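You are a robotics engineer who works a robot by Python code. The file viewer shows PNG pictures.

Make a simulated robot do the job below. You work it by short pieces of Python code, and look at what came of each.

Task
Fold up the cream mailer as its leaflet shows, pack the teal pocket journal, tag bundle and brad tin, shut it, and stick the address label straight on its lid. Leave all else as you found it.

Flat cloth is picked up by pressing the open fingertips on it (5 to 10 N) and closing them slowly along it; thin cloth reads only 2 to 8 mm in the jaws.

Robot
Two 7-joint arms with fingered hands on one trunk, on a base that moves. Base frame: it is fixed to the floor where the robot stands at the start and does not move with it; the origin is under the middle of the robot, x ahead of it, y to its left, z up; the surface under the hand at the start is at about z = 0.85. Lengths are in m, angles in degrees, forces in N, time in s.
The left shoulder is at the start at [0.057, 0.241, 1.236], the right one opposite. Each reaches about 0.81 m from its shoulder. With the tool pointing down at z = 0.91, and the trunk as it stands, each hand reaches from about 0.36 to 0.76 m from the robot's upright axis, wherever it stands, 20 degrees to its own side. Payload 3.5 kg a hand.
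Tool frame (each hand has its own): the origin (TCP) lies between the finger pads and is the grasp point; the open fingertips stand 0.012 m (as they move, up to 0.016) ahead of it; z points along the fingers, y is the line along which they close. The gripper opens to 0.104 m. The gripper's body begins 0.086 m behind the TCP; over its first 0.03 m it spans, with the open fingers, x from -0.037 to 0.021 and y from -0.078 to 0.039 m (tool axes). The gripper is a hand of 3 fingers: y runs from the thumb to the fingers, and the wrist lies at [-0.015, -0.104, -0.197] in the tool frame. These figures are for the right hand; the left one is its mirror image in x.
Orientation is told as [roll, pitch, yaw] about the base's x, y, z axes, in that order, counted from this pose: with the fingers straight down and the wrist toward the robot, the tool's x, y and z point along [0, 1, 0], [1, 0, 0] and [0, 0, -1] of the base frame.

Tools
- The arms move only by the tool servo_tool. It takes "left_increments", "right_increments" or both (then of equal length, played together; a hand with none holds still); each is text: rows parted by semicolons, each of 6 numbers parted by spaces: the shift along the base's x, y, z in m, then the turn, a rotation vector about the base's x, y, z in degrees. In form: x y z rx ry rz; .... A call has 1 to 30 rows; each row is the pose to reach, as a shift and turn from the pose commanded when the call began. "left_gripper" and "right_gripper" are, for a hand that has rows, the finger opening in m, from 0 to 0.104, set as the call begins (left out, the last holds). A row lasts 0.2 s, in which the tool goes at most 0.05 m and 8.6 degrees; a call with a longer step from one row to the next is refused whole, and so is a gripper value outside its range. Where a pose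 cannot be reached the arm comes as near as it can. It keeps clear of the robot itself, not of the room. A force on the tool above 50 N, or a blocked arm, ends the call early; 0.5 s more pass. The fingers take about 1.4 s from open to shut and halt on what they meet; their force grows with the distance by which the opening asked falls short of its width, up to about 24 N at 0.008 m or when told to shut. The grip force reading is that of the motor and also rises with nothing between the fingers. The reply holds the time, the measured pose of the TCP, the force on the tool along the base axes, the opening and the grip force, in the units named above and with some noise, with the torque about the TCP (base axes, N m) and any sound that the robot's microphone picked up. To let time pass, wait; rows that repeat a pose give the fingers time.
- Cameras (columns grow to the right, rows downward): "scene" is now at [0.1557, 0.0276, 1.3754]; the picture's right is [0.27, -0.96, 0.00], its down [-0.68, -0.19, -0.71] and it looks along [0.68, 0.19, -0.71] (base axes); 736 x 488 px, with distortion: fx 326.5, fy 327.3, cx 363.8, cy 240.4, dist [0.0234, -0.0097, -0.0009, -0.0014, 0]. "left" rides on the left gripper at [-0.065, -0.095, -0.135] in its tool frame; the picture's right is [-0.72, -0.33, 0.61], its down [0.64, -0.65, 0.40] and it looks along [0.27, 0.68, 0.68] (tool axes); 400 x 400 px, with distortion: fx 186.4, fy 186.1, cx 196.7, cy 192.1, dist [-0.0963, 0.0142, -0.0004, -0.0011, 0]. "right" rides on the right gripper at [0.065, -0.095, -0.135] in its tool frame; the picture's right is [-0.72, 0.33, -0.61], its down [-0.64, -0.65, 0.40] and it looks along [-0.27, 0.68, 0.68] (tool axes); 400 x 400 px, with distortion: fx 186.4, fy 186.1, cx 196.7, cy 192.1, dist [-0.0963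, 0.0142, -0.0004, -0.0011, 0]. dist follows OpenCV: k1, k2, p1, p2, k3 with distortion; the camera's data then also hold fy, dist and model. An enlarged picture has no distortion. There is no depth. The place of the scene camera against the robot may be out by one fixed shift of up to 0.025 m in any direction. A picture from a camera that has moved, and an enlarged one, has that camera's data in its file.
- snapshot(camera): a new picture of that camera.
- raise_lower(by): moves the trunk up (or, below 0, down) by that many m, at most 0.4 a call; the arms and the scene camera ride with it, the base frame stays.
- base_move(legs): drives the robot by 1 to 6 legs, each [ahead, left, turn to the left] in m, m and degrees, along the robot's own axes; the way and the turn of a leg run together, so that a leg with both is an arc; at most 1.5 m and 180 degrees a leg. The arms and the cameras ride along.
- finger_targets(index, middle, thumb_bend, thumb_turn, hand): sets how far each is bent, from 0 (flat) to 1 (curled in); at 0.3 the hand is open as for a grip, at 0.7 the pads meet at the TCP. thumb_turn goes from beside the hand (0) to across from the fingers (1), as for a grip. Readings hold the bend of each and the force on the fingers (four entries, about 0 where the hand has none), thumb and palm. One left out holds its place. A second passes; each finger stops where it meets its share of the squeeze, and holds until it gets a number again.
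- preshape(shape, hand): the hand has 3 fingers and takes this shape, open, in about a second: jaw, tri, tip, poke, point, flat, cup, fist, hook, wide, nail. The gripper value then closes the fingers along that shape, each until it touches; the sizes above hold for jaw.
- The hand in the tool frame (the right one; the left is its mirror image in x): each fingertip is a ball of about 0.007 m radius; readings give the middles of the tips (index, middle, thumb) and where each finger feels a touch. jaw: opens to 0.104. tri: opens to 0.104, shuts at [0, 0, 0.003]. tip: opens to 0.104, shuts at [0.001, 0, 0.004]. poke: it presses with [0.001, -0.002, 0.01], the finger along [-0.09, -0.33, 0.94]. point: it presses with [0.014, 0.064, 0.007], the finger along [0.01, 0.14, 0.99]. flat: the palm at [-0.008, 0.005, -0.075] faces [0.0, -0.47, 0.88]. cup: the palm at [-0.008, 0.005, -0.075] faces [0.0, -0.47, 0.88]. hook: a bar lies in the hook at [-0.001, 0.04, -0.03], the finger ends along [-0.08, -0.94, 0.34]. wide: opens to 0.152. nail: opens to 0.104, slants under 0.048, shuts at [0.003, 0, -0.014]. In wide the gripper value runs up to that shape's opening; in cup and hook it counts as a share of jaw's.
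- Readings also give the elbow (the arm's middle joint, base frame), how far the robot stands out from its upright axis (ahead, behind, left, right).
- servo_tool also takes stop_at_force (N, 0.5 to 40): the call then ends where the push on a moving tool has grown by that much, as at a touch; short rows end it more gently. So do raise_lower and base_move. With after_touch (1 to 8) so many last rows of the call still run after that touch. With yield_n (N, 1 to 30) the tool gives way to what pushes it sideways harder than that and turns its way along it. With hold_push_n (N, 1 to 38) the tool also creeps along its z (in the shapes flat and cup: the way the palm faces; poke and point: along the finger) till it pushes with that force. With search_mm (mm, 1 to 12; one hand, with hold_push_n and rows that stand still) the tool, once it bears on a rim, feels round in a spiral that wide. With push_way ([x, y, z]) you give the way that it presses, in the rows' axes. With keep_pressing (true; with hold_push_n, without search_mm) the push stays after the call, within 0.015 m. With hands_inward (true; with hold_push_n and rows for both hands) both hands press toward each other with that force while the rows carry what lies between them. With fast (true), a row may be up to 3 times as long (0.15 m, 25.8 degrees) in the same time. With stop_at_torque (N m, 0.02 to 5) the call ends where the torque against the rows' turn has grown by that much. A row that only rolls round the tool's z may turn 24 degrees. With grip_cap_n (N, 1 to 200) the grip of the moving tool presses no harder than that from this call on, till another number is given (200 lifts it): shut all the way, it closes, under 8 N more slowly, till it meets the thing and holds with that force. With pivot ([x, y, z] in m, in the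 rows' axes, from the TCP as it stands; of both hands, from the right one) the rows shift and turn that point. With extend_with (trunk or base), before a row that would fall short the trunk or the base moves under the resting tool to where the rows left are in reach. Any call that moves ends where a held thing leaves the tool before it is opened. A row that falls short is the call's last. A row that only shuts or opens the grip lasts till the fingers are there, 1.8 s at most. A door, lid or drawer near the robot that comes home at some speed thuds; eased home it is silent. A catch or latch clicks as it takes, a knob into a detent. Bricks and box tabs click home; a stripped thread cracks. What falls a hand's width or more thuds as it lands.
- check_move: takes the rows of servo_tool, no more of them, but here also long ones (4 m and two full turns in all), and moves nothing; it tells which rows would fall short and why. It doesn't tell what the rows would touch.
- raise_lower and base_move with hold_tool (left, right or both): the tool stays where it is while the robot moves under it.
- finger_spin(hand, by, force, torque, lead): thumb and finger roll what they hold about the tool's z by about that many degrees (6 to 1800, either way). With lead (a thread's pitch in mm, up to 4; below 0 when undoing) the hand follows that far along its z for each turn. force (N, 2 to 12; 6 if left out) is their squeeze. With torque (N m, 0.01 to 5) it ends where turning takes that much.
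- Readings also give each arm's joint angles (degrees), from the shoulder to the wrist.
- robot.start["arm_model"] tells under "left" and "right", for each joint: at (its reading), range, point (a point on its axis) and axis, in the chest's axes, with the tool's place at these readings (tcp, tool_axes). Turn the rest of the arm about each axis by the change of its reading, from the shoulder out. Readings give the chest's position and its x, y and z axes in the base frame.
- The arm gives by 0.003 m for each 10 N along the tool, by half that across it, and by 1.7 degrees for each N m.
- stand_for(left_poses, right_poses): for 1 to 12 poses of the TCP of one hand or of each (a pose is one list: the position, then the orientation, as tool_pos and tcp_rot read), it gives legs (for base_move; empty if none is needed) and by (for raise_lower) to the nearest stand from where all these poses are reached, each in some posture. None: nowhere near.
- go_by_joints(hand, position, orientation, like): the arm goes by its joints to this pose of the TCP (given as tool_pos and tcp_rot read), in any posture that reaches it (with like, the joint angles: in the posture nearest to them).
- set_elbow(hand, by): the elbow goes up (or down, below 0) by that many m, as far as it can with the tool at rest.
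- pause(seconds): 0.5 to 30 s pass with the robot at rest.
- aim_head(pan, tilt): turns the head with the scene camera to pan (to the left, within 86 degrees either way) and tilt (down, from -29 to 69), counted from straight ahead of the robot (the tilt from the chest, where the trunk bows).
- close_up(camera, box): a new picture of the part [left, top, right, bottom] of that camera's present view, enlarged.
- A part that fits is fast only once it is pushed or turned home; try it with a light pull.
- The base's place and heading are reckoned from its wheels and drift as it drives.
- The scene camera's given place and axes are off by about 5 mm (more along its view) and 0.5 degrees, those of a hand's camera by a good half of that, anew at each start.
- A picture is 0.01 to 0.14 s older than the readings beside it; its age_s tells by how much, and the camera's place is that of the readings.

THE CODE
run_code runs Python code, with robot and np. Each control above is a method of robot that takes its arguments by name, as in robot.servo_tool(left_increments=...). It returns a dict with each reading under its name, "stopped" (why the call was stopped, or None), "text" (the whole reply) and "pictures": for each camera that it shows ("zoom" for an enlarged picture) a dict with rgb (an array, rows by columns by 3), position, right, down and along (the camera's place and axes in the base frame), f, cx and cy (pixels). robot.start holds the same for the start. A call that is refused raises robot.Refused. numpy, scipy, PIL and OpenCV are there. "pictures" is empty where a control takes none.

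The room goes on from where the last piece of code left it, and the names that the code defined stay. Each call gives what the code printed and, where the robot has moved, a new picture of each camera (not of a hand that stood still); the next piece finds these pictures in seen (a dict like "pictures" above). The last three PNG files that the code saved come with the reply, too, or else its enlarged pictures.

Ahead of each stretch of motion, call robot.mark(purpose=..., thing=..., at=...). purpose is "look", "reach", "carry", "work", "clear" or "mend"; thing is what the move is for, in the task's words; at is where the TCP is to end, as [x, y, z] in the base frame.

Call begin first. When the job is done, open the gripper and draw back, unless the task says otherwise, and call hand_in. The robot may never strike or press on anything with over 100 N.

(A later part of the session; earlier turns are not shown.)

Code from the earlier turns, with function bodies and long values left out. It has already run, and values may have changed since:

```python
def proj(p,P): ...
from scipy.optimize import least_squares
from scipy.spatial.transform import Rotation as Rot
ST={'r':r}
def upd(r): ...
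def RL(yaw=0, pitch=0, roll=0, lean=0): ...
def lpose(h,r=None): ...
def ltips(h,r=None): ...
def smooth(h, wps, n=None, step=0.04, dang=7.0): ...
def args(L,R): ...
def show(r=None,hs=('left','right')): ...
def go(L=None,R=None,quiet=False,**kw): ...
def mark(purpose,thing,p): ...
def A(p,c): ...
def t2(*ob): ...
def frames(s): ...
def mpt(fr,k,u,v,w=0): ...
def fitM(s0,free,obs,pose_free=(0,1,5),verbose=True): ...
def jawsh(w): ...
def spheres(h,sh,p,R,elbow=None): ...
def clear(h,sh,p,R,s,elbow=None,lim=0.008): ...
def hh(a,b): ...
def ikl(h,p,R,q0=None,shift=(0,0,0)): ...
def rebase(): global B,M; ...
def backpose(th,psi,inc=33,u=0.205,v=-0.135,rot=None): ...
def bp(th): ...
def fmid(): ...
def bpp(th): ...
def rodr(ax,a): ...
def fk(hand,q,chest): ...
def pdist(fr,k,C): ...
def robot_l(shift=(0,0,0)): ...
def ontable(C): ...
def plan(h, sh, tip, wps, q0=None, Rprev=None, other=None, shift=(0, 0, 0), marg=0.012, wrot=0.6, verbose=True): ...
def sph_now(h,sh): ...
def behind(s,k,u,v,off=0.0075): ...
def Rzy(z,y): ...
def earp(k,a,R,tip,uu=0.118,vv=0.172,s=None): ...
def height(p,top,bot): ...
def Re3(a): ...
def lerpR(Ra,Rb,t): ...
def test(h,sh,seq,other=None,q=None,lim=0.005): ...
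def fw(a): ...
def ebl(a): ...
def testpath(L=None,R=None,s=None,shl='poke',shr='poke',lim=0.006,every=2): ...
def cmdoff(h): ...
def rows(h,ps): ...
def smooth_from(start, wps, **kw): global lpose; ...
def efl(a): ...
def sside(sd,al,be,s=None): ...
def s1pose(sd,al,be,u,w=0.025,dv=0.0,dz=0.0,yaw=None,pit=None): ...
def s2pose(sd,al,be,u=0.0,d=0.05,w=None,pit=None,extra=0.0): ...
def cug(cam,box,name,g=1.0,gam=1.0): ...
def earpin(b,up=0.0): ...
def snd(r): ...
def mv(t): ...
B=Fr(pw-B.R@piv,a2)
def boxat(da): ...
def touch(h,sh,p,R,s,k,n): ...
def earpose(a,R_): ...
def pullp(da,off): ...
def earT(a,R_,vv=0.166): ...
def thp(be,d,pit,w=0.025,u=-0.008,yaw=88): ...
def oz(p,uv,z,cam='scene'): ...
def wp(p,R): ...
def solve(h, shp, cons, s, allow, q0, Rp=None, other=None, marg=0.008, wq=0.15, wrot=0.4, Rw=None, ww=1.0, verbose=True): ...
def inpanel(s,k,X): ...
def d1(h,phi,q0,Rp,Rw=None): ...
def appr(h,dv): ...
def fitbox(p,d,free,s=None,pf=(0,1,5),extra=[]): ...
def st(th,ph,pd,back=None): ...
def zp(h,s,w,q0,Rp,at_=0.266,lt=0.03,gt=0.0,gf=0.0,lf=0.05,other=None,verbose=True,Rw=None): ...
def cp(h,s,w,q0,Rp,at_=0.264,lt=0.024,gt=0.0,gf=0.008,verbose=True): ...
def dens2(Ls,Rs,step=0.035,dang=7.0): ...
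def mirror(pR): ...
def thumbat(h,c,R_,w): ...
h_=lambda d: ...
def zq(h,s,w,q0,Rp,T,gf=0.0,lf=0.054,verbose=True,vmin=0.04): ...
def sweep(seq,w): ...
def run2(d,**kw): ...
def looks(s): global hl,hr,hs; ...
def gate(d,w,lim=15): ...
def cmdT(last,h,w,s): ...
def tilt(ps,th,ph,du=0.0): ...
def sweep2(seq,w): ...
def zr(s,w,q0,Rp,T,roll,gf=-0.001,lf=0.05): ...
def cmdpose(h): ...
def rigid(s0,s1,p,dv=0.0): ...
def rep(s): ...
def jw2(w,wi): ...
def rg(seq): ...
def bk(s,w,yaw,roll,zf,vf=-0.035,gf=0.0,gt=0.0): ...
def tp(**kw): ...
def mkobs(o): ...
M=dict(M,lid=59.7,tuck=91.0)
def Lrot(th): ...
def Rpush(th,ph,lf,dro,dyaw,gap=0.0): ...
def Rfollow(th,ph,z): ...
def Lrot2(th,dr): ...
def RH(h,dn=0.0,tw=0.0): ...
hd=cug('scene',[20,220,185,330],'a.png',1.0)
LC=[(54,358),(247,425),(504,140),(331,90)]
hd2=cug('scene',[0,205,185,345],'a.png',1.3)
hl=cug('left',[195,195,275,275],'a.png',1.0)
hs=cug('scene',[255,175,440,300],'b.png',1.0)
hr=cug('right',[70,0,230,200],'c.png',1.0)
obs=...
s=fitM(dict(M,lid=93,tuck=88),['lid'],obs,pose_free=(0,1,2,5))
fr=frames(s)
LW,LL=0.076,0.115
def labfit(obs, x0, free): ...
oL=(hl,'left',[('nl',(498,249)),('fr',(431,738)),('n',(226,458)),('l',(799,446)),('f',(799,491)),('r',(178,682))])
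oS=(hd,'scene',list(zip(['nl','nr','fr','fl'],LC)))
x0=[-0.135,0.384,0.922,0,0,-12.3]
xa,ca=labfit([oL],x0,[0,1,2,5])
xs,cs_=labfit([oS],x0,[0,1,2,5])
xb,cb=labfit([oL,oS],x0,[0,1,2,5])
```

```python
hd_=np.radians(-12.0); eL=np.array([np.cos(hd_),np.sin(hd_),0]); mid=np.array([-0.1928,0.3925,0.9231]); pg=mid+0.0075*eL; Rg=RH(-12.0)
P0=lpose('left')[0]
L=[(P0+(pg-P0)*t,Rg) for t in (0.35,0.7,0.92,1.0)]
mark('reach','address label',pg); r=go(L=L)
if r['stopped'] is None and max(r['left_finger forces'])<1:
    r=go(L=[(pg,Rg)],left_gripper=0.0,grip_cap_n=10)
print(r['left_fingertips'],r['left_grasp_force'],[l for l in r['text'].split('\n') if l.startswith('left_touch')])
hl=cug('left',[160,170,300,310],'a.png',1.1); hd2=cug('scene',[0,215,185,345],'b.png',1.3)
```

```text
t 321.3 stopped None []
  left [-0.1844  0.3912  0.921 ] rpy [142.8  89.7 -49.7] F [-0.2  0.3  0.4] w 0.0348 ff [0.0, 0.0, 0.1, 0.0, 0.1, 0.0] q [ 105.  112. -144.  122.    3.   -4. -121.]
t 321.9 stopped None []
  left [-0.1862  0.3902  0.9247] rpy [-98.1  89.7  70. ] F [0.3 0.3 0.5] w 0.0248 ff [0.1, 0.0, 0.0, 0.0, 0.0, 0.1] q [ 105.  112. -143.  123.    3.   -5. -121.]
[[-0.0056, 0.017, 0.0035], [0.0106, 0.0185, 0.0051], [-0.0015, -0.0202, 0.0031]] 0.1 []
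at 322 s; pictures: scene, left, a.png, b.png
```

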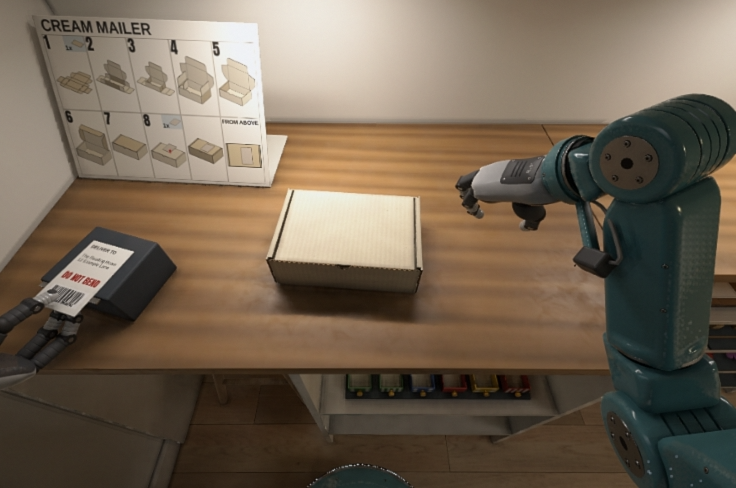

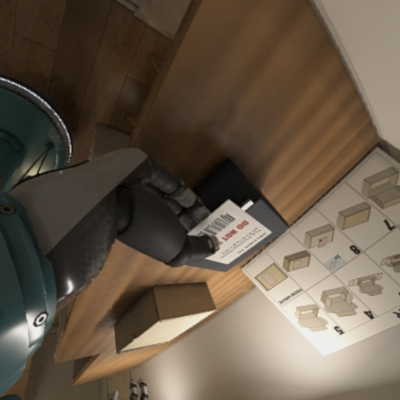

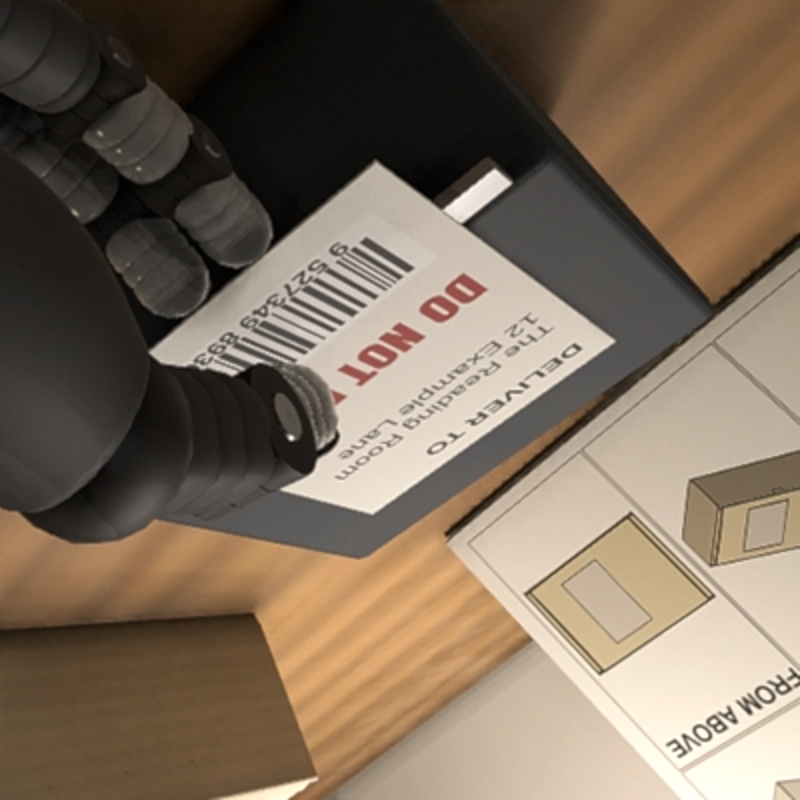

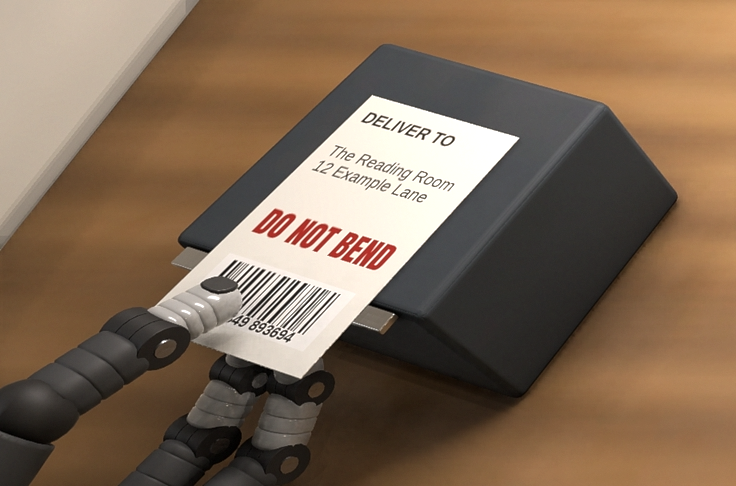

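```python
r=upd(robot.servo_tool(left_increments='0 0 0 0 0 0',left_gripper=0.0,grip_cap_n=10)); show(r,['left'])
print(r['left_fingertips'],r['left_grasp_force'],[l for l in r['text'].split('\n') if l.startswith('left_touch')])
hl=cug('left',[160,170,300,310],'a.png',1.1); hd2=cug('scene',[0,215,185,345],'b.png',1.3)
```

```text
t 323.2 stopped None []
  left [-0.1862  0.3902  0.9248] rpy [-102.8   89.7   65.3] F [ 0.1 -0.3  1. ] w 0.0003 ff [6.3, 1.6, 0.0, 0.0, 7.7, 0.0] q [ 105.  112. -143.  123.    3.   -5. -121.]
[[-0.0054, 0.0001, 0.0026], [0.0109, 0.0027, 0.0043], [-0.0001, -0.0093, 0.0025]] 9.3 ['left_touch: [[-0.0053, -0.0052, 0.0029], [0.0127, -0.0029, 0.0043], [0.0003, -0.0051, 0.0031]]']
at 323 s; pictures: scene, left, a.png, b.png
```

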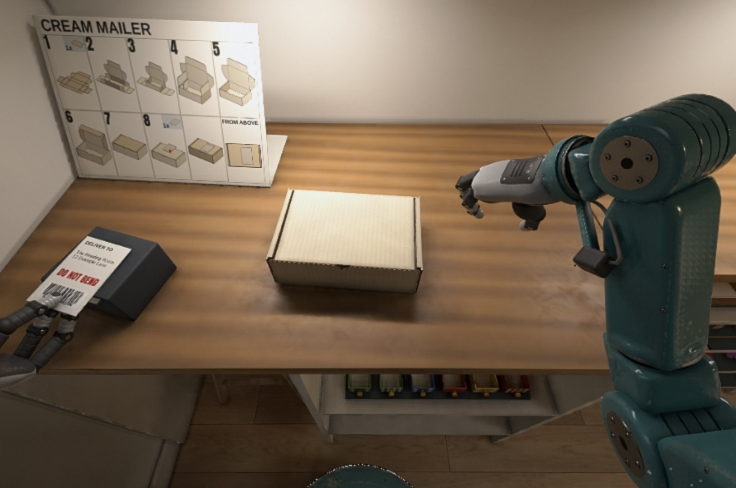

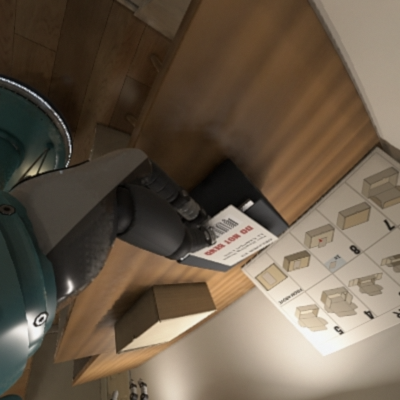

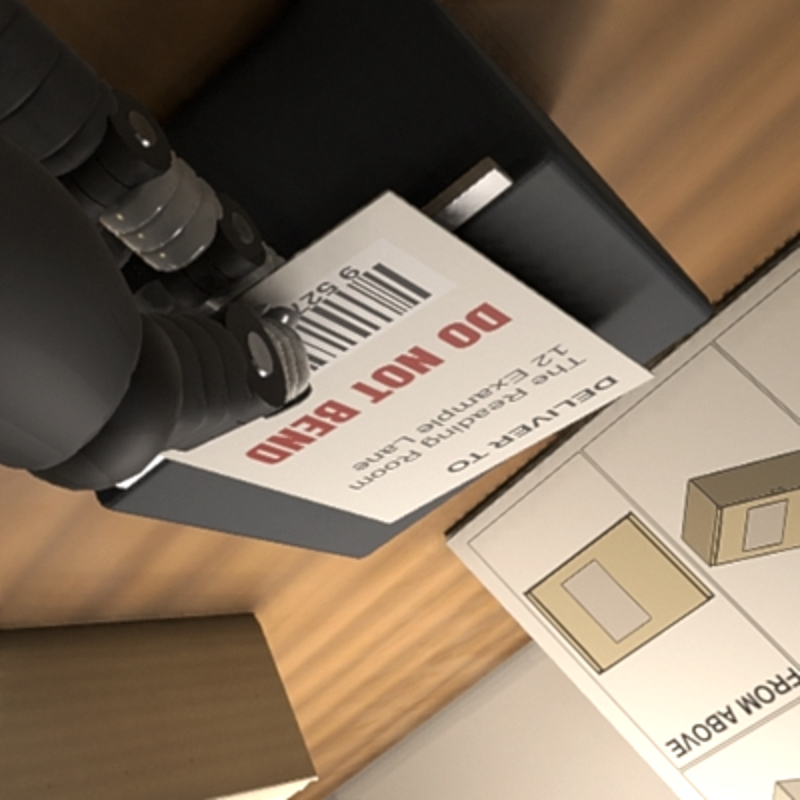

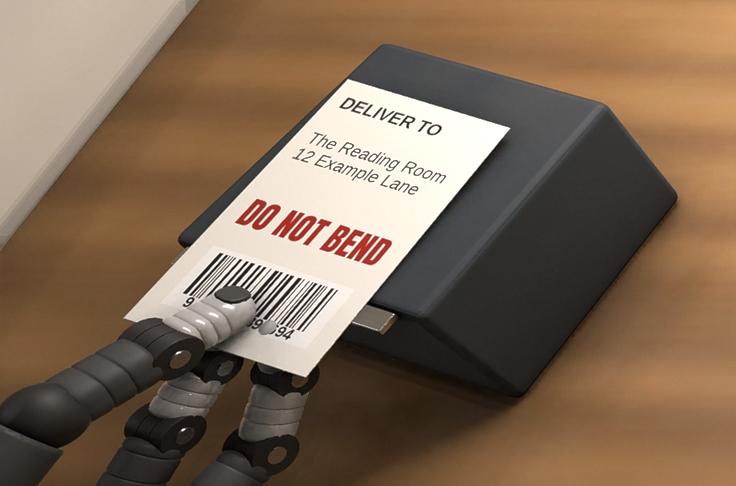

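```python
oL=(hl,'left',[('nl',(389,190)),('fl',(654,376)),('fr',(389,523)),('r',(163,455)),('n',(282,267))])
oS=(hd2,'scene',[('nl',(123,319)),('nr',(306,377)),('fr',(511,127)),('fl',(349,79))])
x0=[-0.137,0.38,0.93,9,0,-12]
xa,ca=labfit([oL],x0,[0,1,2,3,4,5]); xs,cs_=labfit([oS],x0,[0,1,2,3,4,5]); xb,cb=labfit([oL,oS],x0,[0,1,2,3,4,5])
P,R_=lpose('left')
for c in (ca,cs_,cb): print({k:((v-P)@R_).round(4).tolist() for k,v in c.items()})
```

```text
[ -0.1362   0.3804   0.9295   6.4838  -2.6448 -10.5019] [ 0.2  0.2 -0.2  0.1  0.3 -0.2 -0.2 -0.4]
[ -0.1358   0.3823   0.9287   5.3164  -2.3504 -10.4284] [ 0.1  0.  -0.2 -0.   0.2  0.  -0.2 -0. ]
[ -0.1366   0.3808   0.9299   5.8275  -2.4528 -10.4923] [ 1.  -0.7  0.1 -0.9  1.   0.5 -1.4 -0.1 -0.6  0.3  0.7  1.3  1.4  0.4 -0.3 -0.8]
{'nl': [-0.0371, -0.0061, -0.0076], 'nr': [0.0385, 0.0021, -0.0054], 'fr': [0.0357, -0.0031, 0.1094], 'fl': [-0.0399, -0.0113, 0.1072]}
{'nl': [-0.039, -0.0049, -0.0076], 'nr': [0.0366, 0.0018, -0.0054], 'fr': [0.0337, -0.0028, 0.1095], 'fl': [-0.042, -0.0094, 0.1073]}
{'nl': [-0.0375, -0.0063, -0.008], 'nr': [0.0381, 0.001, -0.0058], 'fr': [0.0353, -0.0038, 0.109], 'fl': [-0.0403, -0.0111, 0.1069]}
at 323 s; pictures: none, as the robot has not moved
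```

```python
P,R_=lpose('left'); Rl=Rot.from_euler('xyz',xb[3:],degrees=True).as_matrix(); lab_p=R_.T@(xb[:3]-P); lab_R=R_.T@Rl
M=dict(s); M['pose']=np.array([-0.0042,0.001,0.855,0,0,0.38]); rebase()
def lidz(u): return 0.9242+0.049*(u-0.002)
def hand_for(h,al=16.0,du=0,dv=0,dy=0):
    Rl=Rot.from_euler('xyz',[0,al,dy],degrees=True).as_matrix(); far=np.array([0.0574+du,-0.0205+dv,lidz(0.0574)+0.0004+h]); c=far-Rl@np.array([LL/2,0,0])
    Rh=Rl@lab_R.T; return c-Rh@lab_p,Rh
def labc(p,R_): return np.array([p+R_@(lab_p+lab_R@np.array([a*LL/2,b*LW/2,0])) for a,b in ((-1,1),(-1,-1),(1,-1),(1,1))])
pf,Rf=hand_for(0); print(pf.round(4),labc(pf,Rf).round(4),clear('left',jawsh(-0.006),pf,Rf,M,None,0.015))
ph,Rh=hand_for(0.014); P0,Ra=lpose('left')
L=smooth('left',[(P0+[-0.012,0,0.03],Ra),(P0+[-0.01,-0.04,0.07],RH(-10,3)),([-0.095,0.14,1.005],RH(-4,12,-3)),(ph+[-0.003,0.02,0.018],Rh),(ph,Rh)],step=0.042,dang=7)
Rpin=RL(70,0,-12); ppin=np.array([0.043,-0.0205,0.985])
Rr=smooth('right',[([0.02,-0.12,1.0],RL(66,2,-17)),(ppin,Rpin)],n=len(L)); print(len(L),len(Rr))
fl=tp(L=L,R=Rr,s=M,shl=jawsh(0.0),shr=jawsh(0.02),every=1,lim=0.008)
print([round(labc(*x)[:,2].min(),3) for x in L]); print(robot.check_move(**args(L,Rr))['text'][:200])
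print(hh(spheres('left',jawsh(0),pf,Rf),spheres('right',jawsh(0),ppin-[0,0,0.04],Rpin)))
```

```text
[-0.0474 -0.0206  0.9543] [[-0.0531  0.0175  0.959 ]
 [-0.0531 -0.0585  0.959 ]
 [ 0.0574 -0.0585  0.9273]
 [ 0.0574  0.0175  0.9273]] {'front': (6, 2)}
13 13
0 {'Lo': (7, (10, 43))}
2 {'ik': (8, 0)}
3 {'ik': (19, 0)}
4 {'ik': (27, 0)}
5 {'ik': (28, 0)}
6 {'ik': (16, 0)}
rows 13 flags 6
[np.float64(0.961), np.float64(0.986), np.float64(0.992), np.float64(0.991), np.float64(0.99), np.float64(0.989), np.float64(0.988), np.float64(0.985), np.float64(0.978), np.float64(0.97), np.float64(0.961), np.float64(0.949), np.float64(0.941)]
left hand would fall short: row 3, 4, 5, 6, 7, 8, 9, 10, 11, 12, 13 (row 3: joint 4 at its end (1 is at the shoulder); short by 0.018 m and 1.0 degrees; another posture of the arm reaches the last pos
(45, (22, 24))
at 323 s; pictures: scene
```

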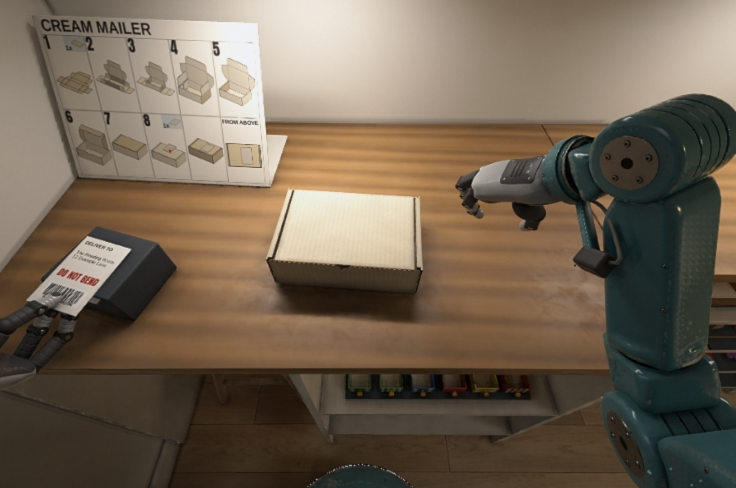

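```python
L=smooth('left',[(P0+[-0.008,0,0.035],Ra),(P0+[0.005,-0.003,0.068],RH(-13,0)),([-0.115,0.32,0.992],RH(-17,0)),([-0.05,0.2,0.99],RH(-16,2,-1)),([-0.04,0.08,0.992],RH(-8,10,-3)),(ph+[0,0.02,0.014],Rh),(ph,Rh)],step=0.042,dang=7)
Rr=smooth('right',[([0.02,-0.12,1.0],RL(66,2,-17)),(ppin,Rpin)],n=len(L)); print(len(L),len(Rr))
fl=tp(L=L,R=Rr,s=M,shl=jawsh(0.0),shr=jawsh(0.02),every=1,lim=0.008)
print([float(round(labc(*x)[:,2].min(),3)) for x in L]); print(robot.check_move(**args(L,Rr))['text'][:300])
q=np.array(ST['r']['left_joint angles'])
for i,x in enumerate(L):
    q,e,ea,el=ikl('left',*x,q)
    if i%2==0 or i==len(L)-1: print(i,x[0].round(3),np.round(q).astype(int),el.round(3))
```

```text
14 14
0 {'Lo': (7, (4, 44))}
rows 14 flags 1
[0.963, 0.989, 0.991, 0.991, 0.991, 0.99, 0.99, 0.988, 0.984, 0.979, 0.971, 0.959, 0.947, 0.941]
every row is in reach
left fingertips at the last pose, as now bent (base frame): [[0.61, 0.079, 0.967], [0.615, 0.063, 0.965], [0.614, 0.076, 0.977]]
right fingertips at the last pose, as now bent (base frame): [[0.69, 0.129, 0.98], [0.707, 0.146, 0.983], [0.696, 0.066, 0.982]]
0 [-0.182  0.389  0.964] [  78  111 -117  129  -30   -6  -81] [-0.587  0.464  1.248]
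2 [-0.136  0.344  0.992] [ 42 104 -78 133 -18 -14 -83] [-0.524  0.479  1.275]
4 [-0.093  0.279  0.991] [  34   90  -61  135   12  -29 -112] [-0.478  0.484  1.218]
6 [-0.057  0.209  0.99 ] [  55   73  -77  135   17  -47 -115] [-0.41   0.469  1.164]
8 [-0.044  0.132  0.991] [  66   54  -85  135   21  -70 -106] [-0.321  0.421  1.135]
10 [-0.042  0.054  0.989] [ 80  33 -96 128  30 -82 -88] [-0.232  0.342  1.159]
12 [-0.047 -0.008  0.974] [  89   17 -103  118   41  -82  -74] [-0.19   0.267  1.19 ]
13 [-0.047 -0.021  0.968] [  88   14 -103  116   41  -82  -73] [-0.187  0.254  1.187]
at 323 s; pictures: scene
```

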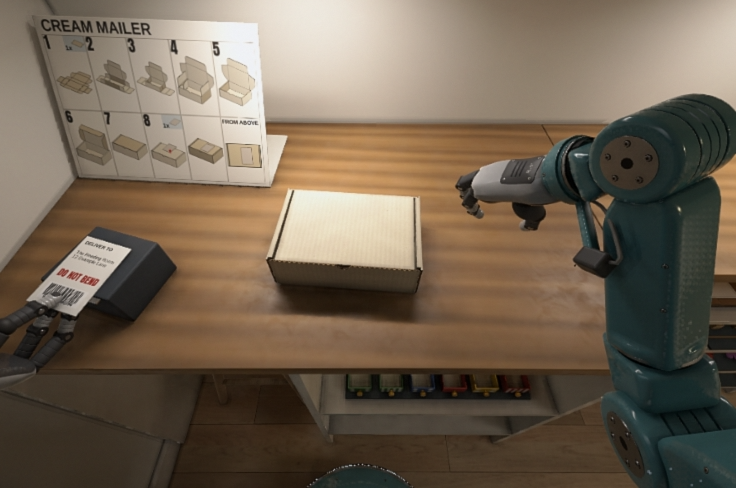

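```python
L=[(P0+[-0.004,0,0.008],Ra),(P0+[-0.006,0,0.022],Ra)]+L; Rr=smooth('right',[([0.02,-0.12,1.0],RL(66,2,-17)),(ppin,Rpin)],n=len(L))
mark('carry','address label',ph); r=run2(dict(L=L,R=Rr),right_gripper=0.0)
print(r['left_fingertips'],r['right_fingertips'],B.l(r['left_elbow']).round(3))
hl=cug('left',[120,130,360,370],'a.png',1.0); hr=cug('right',[40,100,280,340],'b.png',1.0); hs=cug('scene',[255,150,440,300],'c.png',1.0)
```

```text
16 every row is in reach
t 327.5 stopped None []
  left [-0.0476 -0.0214  0.9683] rpy [  17.5   70.8 -163.2] F [-0.9  0.1 -0.4] w 0.0003 ff [5.3, 2.8, 0.0, 0.0, 8.3, 0.0] q [ 82.  15. -98. 116.  38. -86. -78.]
  right [ 0.0435 -0.0208  0.9852] rpy [-12.4   0.3  70. ] F [ 0.2 -0.2  0. ] w 0.0 ff [0.0, 0.1, 0.0, 0.0, 0.1, 0.0] q [ 59.   9. -44.  86.  45. -79. -20.]
[[-0.0058, 0.002, 0.004], [0.0109, 0.0027, 0.0043], [0.0005, -0.0087, 0.0023]] [[0.0076, 0.002, 0.003], [-0.0098, 0.0047, 0.0031], [-0.0025, -0.0001, 0.0014]] [-0.196  0.257  1.162]
at 328 s; pictures: scene, right, left, a.png, b.png, c.png
```

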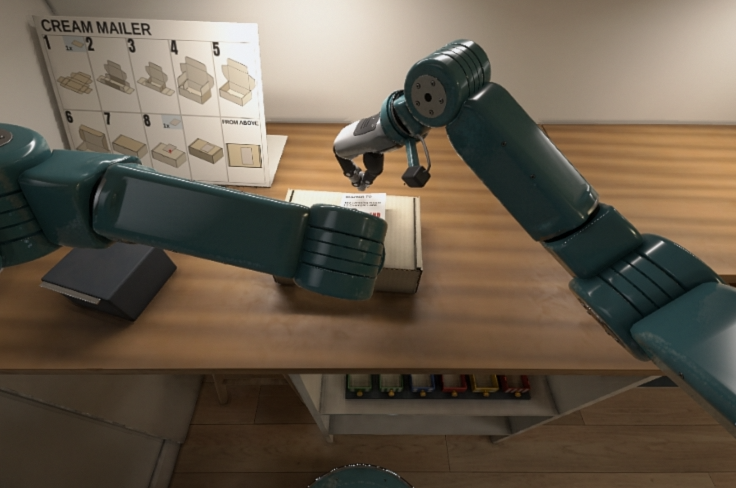

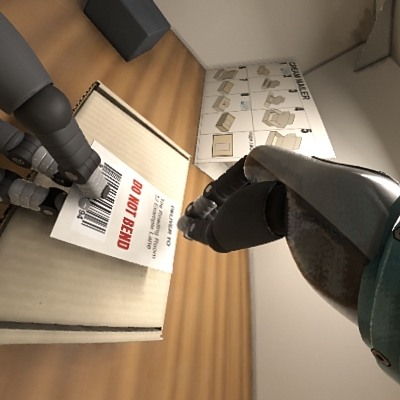

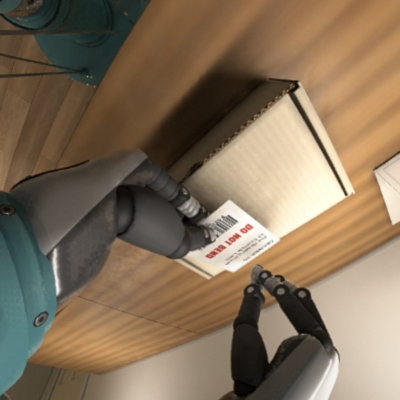

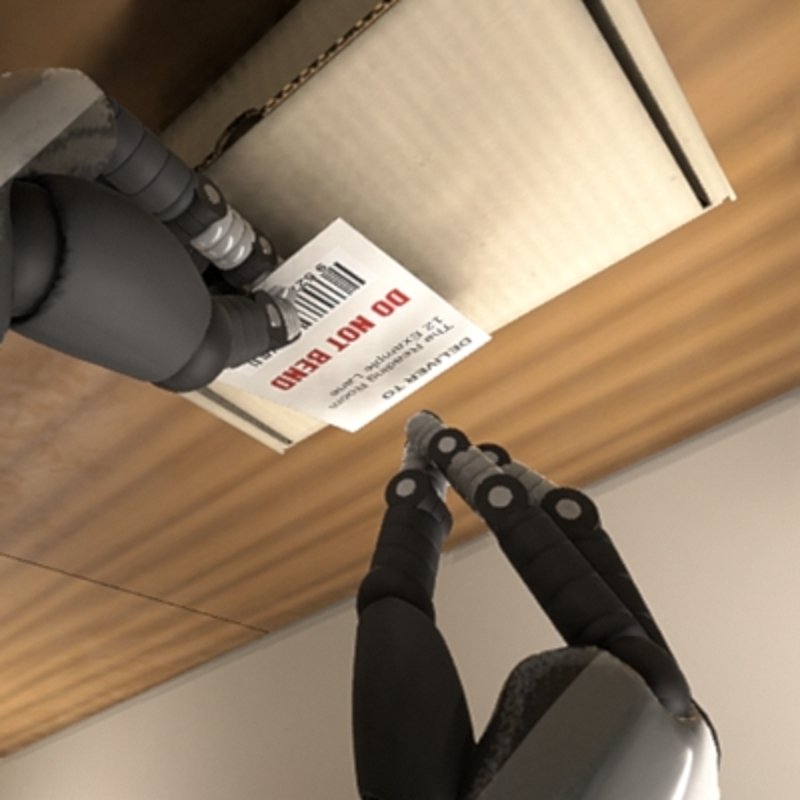

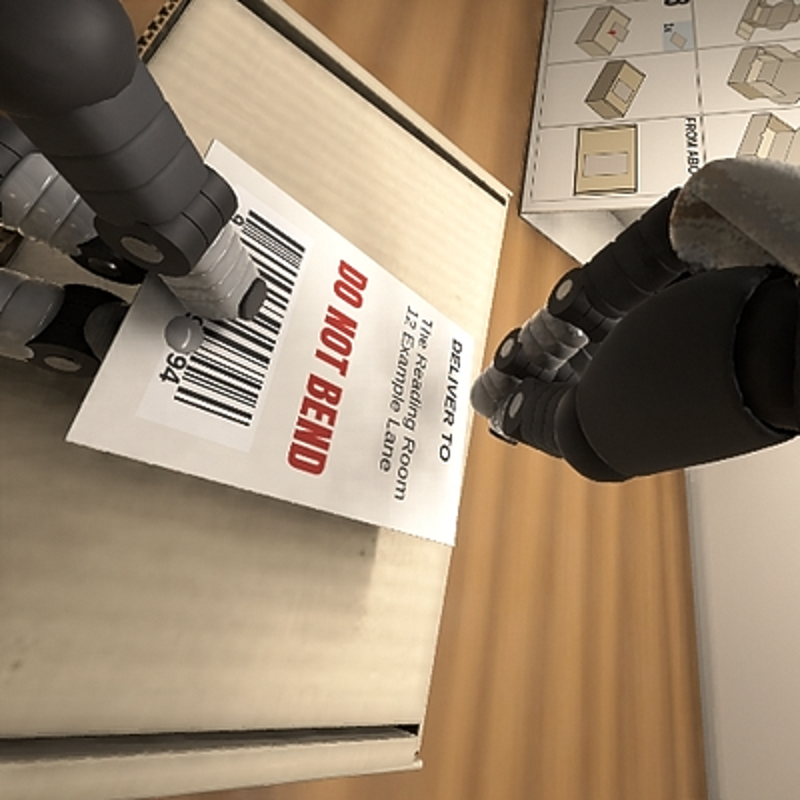

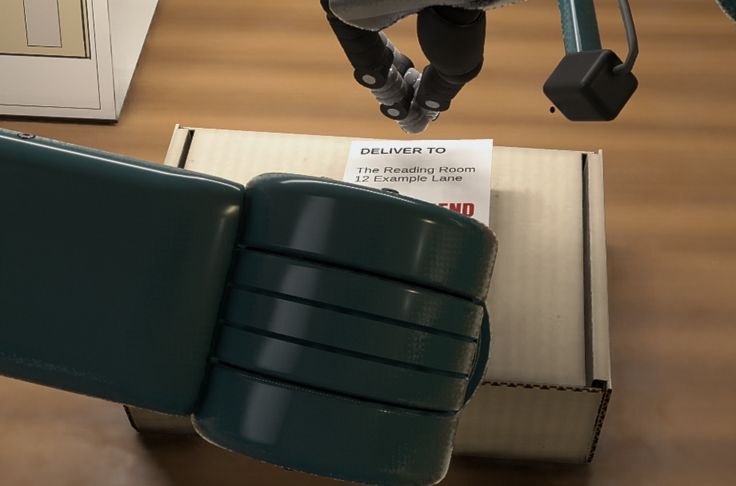

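```python
oL=(hl,'left',[('nl',(340,217)),('fl',(491,338)),('fr',(353,432)),('r',(222,381)),('n',(272,277))])
oR=(hr,'right',[('nl',(214,140)),('nr',(66,440)),('fr',(453,546)),('fl',(473,338))])
oS=(hs,'scene',[('fl',(352,140)),('fr',(493,139)),('r',(489,218)),('l',(344,180))])
x0=[0,-0.02,0.957,0,16,0]; al=[0,1,2,3,4,5]
xa,ca=labfit([oL],x0,al); xr,cr=labfit([oR],x0,al); xb,cb=labfit([oL,oR,oS],x0,al)
print(cb)
bo=mkobs([(hs,'scene',{'wBR':(602,149),'wBL':(176,124),'wFR':(612,388),'gFR':(590,463),'gFL':(137,433)}),
(hl,'left',{'wBL':(735,199),'wBR':(283,455),'gFR':(160,133)}),(hr,'right',{'wBL':(512,192),'wBR':(422,767)})])
for o in bo: fitM(M,[],[o],pose_free=(0,1,5))
sB=fitM(M,[],bo,pose_free=(0,1,2,5))
print(ltips('right').round(4))
```

```text
[ 0.0031 -0.0203  0.9576 -5.0663 11.4913 -0.1991] [ 0.4  0.4 -0.2 -0.   0.3  0.  -0.1 -0.6]
[ 0.001  -0.0206  0.9623 -4.7904 11.394  -0.0805] [-0.  -0.2 -0.   0.1  0.  -0.5  0.1  0.7]
[ 0.0014 -0.0204  0.9596 -4.7658 11.5184 -0.3971] [-0.3  1.1 -0.3  1.3 -0.8  1.2 -1.7 -0.8 -0.3  2.1 -0.1 -0.4 -2.6 -0.3 -1.8  1.8 -0.5 -0.9 -1.3 -0.5  1.4 -2.2]
{'nl': array([-0.0553,  0.0179,  0.968 ]), 'nr': array([-0.0545, -0.0579,  0.9742]), 'fr': array([ 0.0582, -0.0587,  0.9512]), 'fl': array([0.0574, 0.0171, 0.945 ])}
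pose [-0.0003 -0.0004  0.855   0.      0.      0.2329] {} res [-0.  0. -0.  0.  1. -0.  1.  0. -2. -1.]
pose [  0.0009   0.0364   0.855    0.       0.     -10.1694] {} res [ 31.   1.  -0. -15. -30.   1.]
pose [ 0.0032 -0.0006  0.855   0.      0.      0.2131] {} res [-1.  2. -0. -0.]
pose [ 0.0007 -0.0001  0.854   0.      0.      0.2642] {} res [ -1.   0.  -0.   0.  -0.  -1.   1.  -1.  -1.  -2.  -3.   0.  -3.   2. -46.  43.  -3.   0.  -4.  -1.]
[[ 0.0378 -0.0166  0.9806]
 [ 0.0547 -0.0199  0.9843]
 [ 0.046  -0.0218  0.9844]]
at 328 s; pictures: none, as the robot has not moved
```

```python
P,R_=lpose('left'); Rl=Rot.from_euler('xyz',xb[3:],degrees=True).as_matrix(); lab_p=R_.T@(xb[:3]-P); lab_R=R_.T@Rl
pf,Rf=hand_for(-0.0008,15.0,du=0.0006,dy=0.25); print(pf.round(4),labc(pf,Rf).round(4),clear('left',jawsh(-0.006),pf,Rf,M,None,0.015))
p1,R1_=hand_for(0.010,14.0,du=0.0006,dy=0.25); p2,R2_=hand_for(0.003,15.0,du=0.0006,dy=0.25)
PR,RR=lpose('right'); iR=np.array([0.0076,0.002,0.003]); tgt=np.array([0.0475,-0.0205,0.9275+0.0105*0.268+0.0073]); pp=tgt-RR@iR; print(pp.round(4))
L=[(p1,R1_),(p2,R2_),(pf,Rf),(pf,Rf)]; Rr=[(PR+(pp+[0,0,0.006]-PR)*t,RR) for t in (0.25,0.55,0.85,1)]
mark('carry','address label',pf); r=run2(dict(L=L,R=Rr))
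print(ltips('right').round(4))
hl=cug('left',[120,130,360,370],'a.png',1.0); hr=cug('right',[20,100,260,340],'b.png',1.0); hs=cug('scene',[275,165,435,270],'c.png',1.0)
```

```text
[-0.046  -0.0221  0.953 ] [[-0.0532  0.017   0.9563]
 [-0.0529 -0.059   0.9563]
 [ 0.0582 -0.0585  0.9265]
 [ 0.0578  0.0175  0.9265]] {'front': (7, 2)}
[ 0.0532 -0.0247  0.9422]
4 every row is in reach
t 328.7 stopped None []
  left [-0.0453 -0.0209  0.9537] rpy [   3.    68.1 -176.9] F [ 0.5  0.  -0.3] w 0.0003 ff [5.3, 3.0, 0.0, 0.0, 8.2, 0.1] q [ 82.  13. -99. 111.  42. -87. -81.]
  right [ 0.0527 -0.0258  0.9478] rpy [-12.4   0.3  70. ] F [-0.1  0.3 -0.4] w 0.0 ff [0.0, 0.0, 0.1, 0.0, 0.0, 0.0] q [ 56.   9. -45.  81.  44. -74. -24.]
[[ 0.047  -0.0217  0.9432]
 [ 0.064  -0.0249  0.9469]
 [ 0.0553 -0.0269  0.947 ]]
at 329 s; pictures: scene, right, left, a.png, b.png, c.png
```

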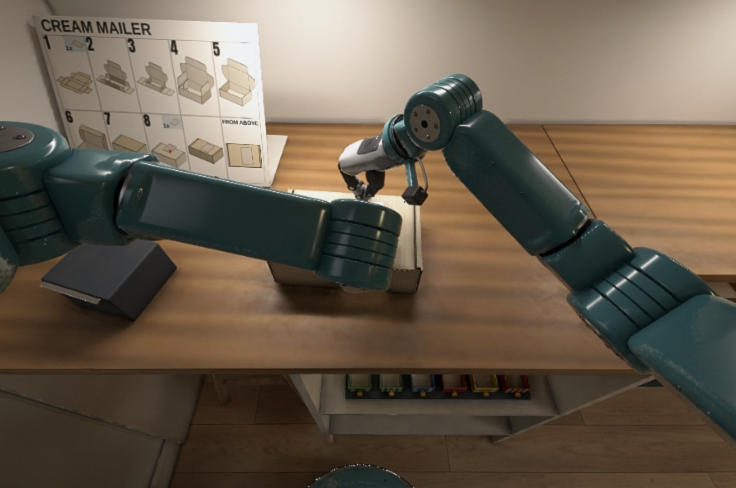

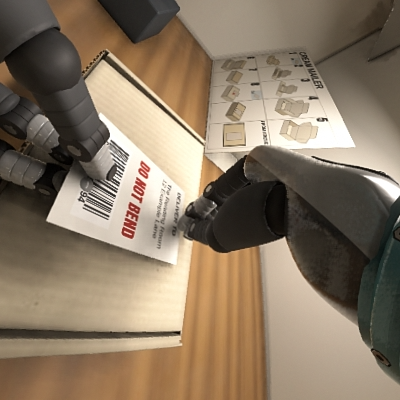

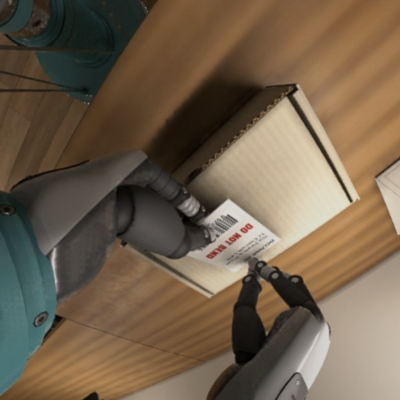

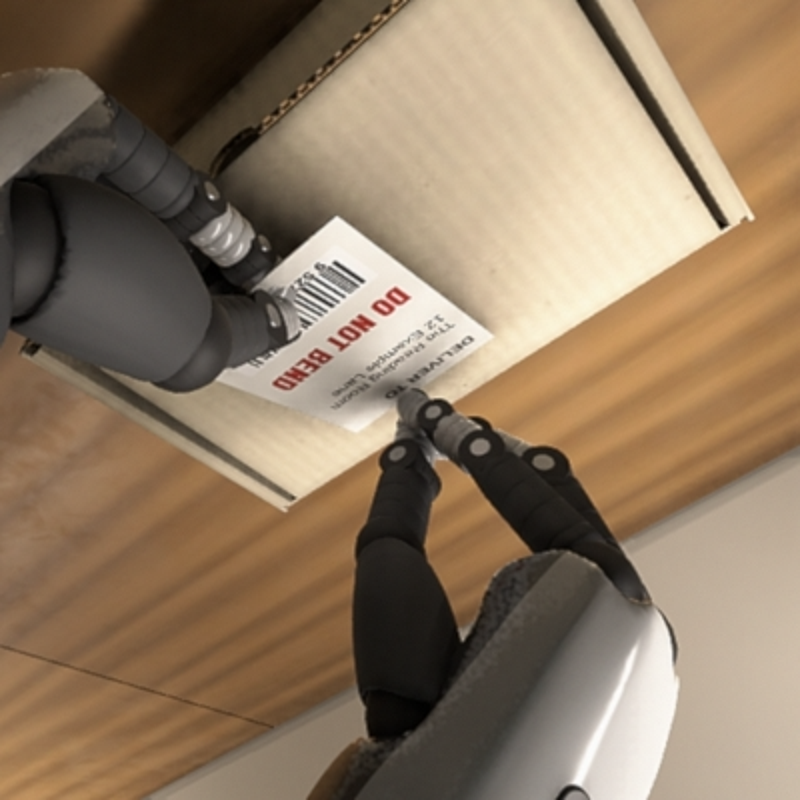

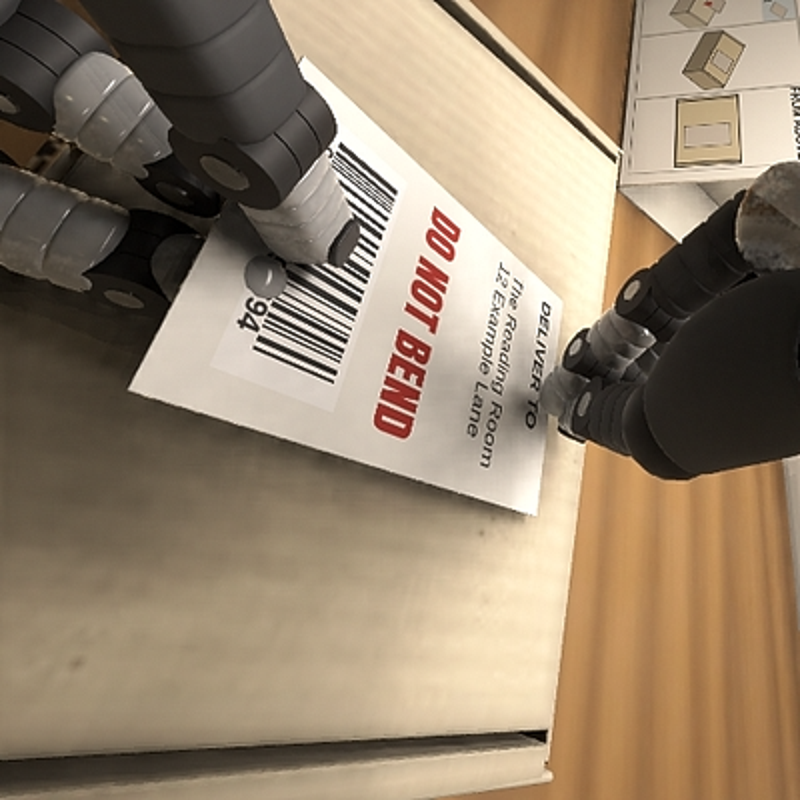

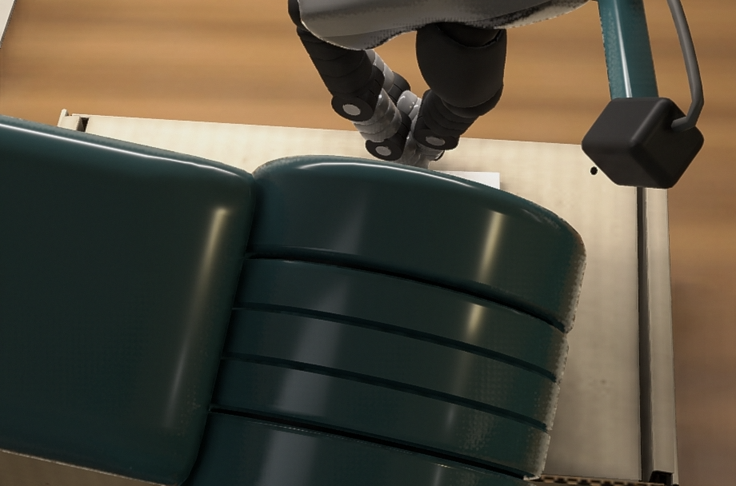

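```python
oL=(hl,'left',[('nl',(336,215)),('fl',(494,336)),('fr',(357,433)),('r',(222,381)),('n',(270,275))])
oR=(hr,'right',[('nl',(303,57)),('nr',(129,389)),('fr',(536,516)),('fl',(562,298))])
oS=(hs,'scene',[('fr',(499,172)),('f',(440,171))])
x0=[0,-0.02,0.942,0,15,0]
xa,ca=labfit([oL],x0,al); xr,cr=labfit([oR],x0,al); xb,cb=labfit([oL,oR,oS],x0,al)
print(cb); print(cr)
bo=mkobs([(hl,'left',{'wBL':(753,218),'wBR':(286,512),'wFR':(22,354)}),(hr,'right',{'wBL':(621,153),'wBR':(551,782)})])
for o in bo: fitM(M,[],[o],pose_free=(0,1,5))
```

```text
[ 0.0028 -0.0192  0.9384 -0.6723 14.3785  1.8967] [ 0.3  0.2 -0.2  0.1  0.3 -0.1 -0.2 -0.5]
[ 0.0019 -0.0179  0.9441 -0.3867 14.4142  1.7893] [-0.3 -0.4  0.1  0.1 -0.  -1.   0.4  1.6]
[ 0.0017 -0.0181  0.942  -1.0826 14.7627  1.3051] [ 3.2  1.   1.6  1.8  0.8  2.2 -2.4  1.7 -1.9  1.8 -1.7 -0.5 -2.9 -0.  -2.5  3.2 -3.9 -0.1 -0.7]
{'nl': array([-0.0549,  0.0186,  0.956 ]), 'nr': array([-0.0528, -0.0573,  0.9574]), 'fr': array([ 0.0583, -0.0548,  0.9281]), 'fl': array([0.0562, 0.0212, 0.9267])}
{'nl': array([-0.055 ,  0.0184,  0.9581]), 'nr': array([-0.0525, -0.0576,  0.9586]), 'fr': array([ 0.0588, -0.0541,  0.93  ]), 'fl': array([0.0563, 0.0218, 0.9295])}
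pose [-0.0004  0.0049  0.855   0.      0.     -0.3713] {} res [ 7.  0.  0.  2. -2.  0.]
pose [0.0021 0.0001 0.855  0.     0.     0.2667] {} res [-0.  0. -0. -0.]
at 329 s; pictures: none, as the robot has not moved
```

```python
P,R_=lpose('left'); Q=Rot.from_euler('z',-1.3,degrees=True).as_matrix(); PR,RR=lpose('right')
mark('work','address label',PR-[0,0,0.006])
r=go(L=[(P+[0,-0.001,-0.001],Q@R_)],R=[(PR+[0,0.001,-0.003],RR)])
r=upd(robot.servo_tool(right_increments='0 0 0 0 0 0; 0 0 0 0 0 0; 0 0 0 0 0 0; 0 0 0 0 0 0',hold_push_n=3,push_way=[0,0,-1],keep_pressing=True)); show(r,['left','right']); print(ltips('right').round(4)); print([l for l in r['text'].split('\n') if 'push' in l or 'sound' in l])
hl=cug('left',[120,130,360,370],'a.png',1.0); hr=cug('right',[20,100,260,340],'b.png',1.0)
```

```text
t 329.2 stopped None []
  left [-0.0458 -0.023   0.9527] rpy [   3.1   68.1 -178.4] F [-0.5 -0.6  0.6] w 0.0003 ff [5.2, 2.9, 0.1, 0.0, 8.2, 0.0] q [ 82.  13. -99. 111.  42. -86. -82.]
  right [ 0.0522 -0.0233  0.9447] rpy [-12.4   0.3  70. ] F [-0.  -0.1 -0.2] w 0.0 ff [0.0, 0.1, 0.1, 0.0, 0.0, 0.1] q [ 56.   9. -45.  81.  44. -73. -24.]
t 330.2 stopped None []
  left [-0.0459 -0.0227  0.9527] rpy [   2.9   68.  -178.4] F [-0.2 -0.  -0.8] w 0.0003 ff [5.3, 3.3, 0.0, 0.0, 8.1, 0.1] q [ 82.  13. -99. 111.  42. -86. -82.]
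  right [ 0.0535 -0.0241  0.9415] rpy [-12.4   0.2  70. ] F [-0.5 -0.5  3.9] w 0.0 ff [0.0, 0.1, 0.1, 0.0, 0.0, 0.0] q [ 56.   9. -45.  81.  44. -73. -24.]
[[ 0.0479 -0.0199  0.9369]
 [ 0.0648 -0.0232  0.9406]
 [ 0.0561 -0.0251  0.9407]]
[]
at 330 s; pictures: scene, right, a.png, b.png
```

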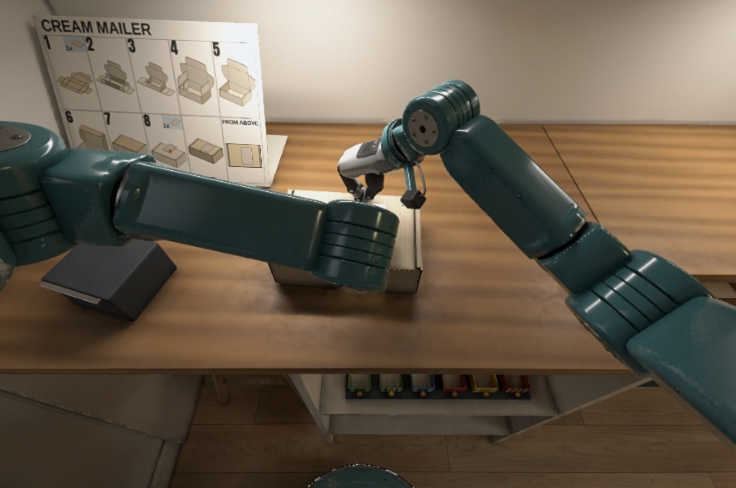

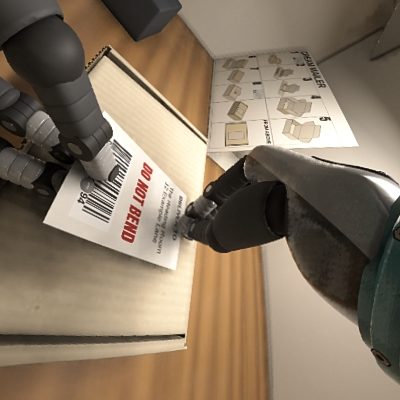

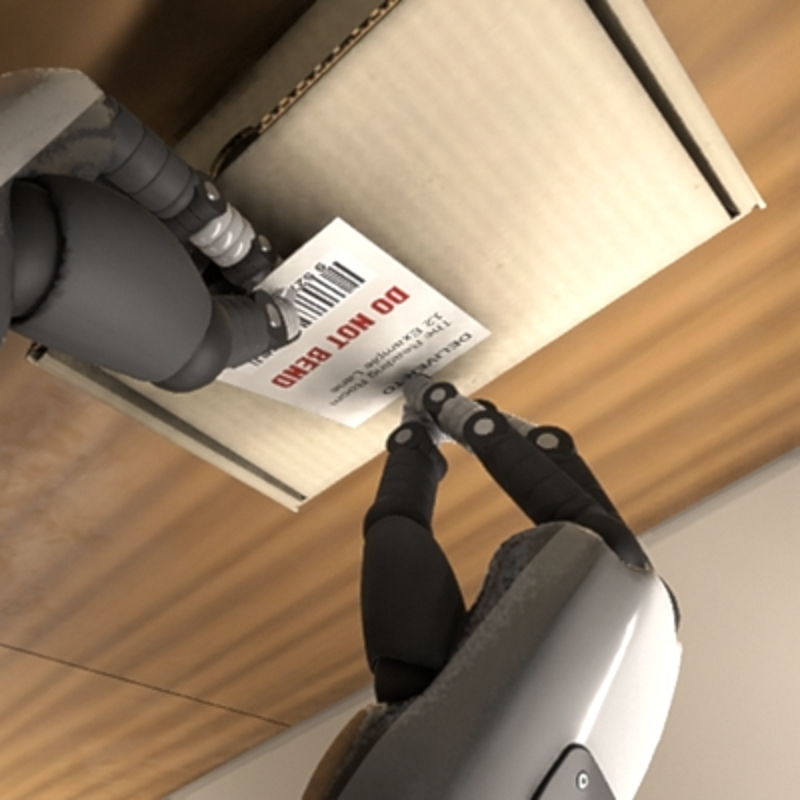

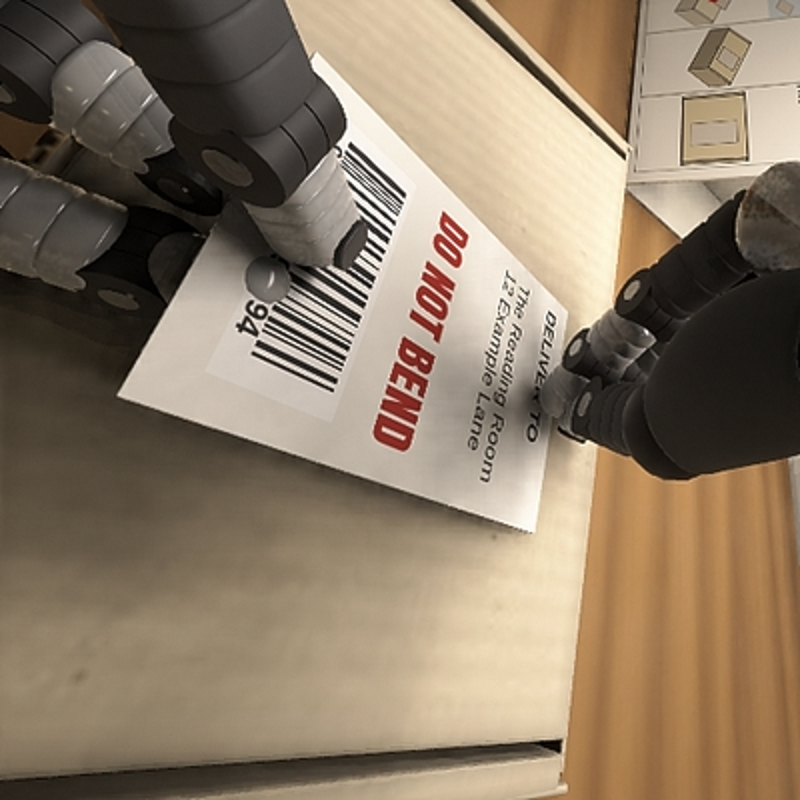

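```python
P,R_=lpose('left'); zt=R_[:,2]; up=np.array([0,0,1.0])
L=[(P+0.003*up,R_),(P+0.006*up,R_),(P+0.006*up-0.008*zt,R_),(P+0.005*up-0.02*zt,R_),(P+0.005*up-0.036*zt,R_),(P+0.006*up-0.05*zt,R_)]
print([clear('left',jawsh(0.016),*x,M,None,0.012) for x in L])
mark('clear','address label',L[-1][0]); r=run2(dict(L=L,R=None),left_gripper=0.016); show(r,['right']); print(ltips('right').round(4))
hl=cug('left',[120,130,360,370],'a.png',1.0); hr=cug('right',[20,100,260,340],'b.png',1.0); hs=cug('scene',[275,165,435,270],'c.png',1.0)
```

```text
[{'front': (7, 2), 'lid': (11, 11)}, {'front': (8, 2)}, {}, {}, {}, {}]
6 every row is in reach
t 331.9 stopped None []
  left [-0.0919 -0.0207  0.977 ] rpy [   3.1   68.1 -178.4] F [ 0.1  0.1 -0.8] w 0.0163 ff [0.1, 0.0, 0.1, 0.1, 0.1, 0.0] q [ 84.  13. -98. 122.  44. -94. -76.]
t 331.9 stopped None []
  right [ 0.0534 -0.024   0.9393] rpy [-12.4   0.3  70. ] F [-0.2 -0.3 -0.3] w 0.0 ff [0.0, 0.0, 0.0, 0.0, 0.0, 0.0] q [ 56.   9. -45.  80.  44. -72. -24.]
[[ 0.0477 -0.0198  0.9347]
 [ 0.0646 -0.023   0.9384]
 [ 0.0559 -0.025   0.9385]]
at 332 s; pictures: scene, left, a.png, b.png, c.png
```

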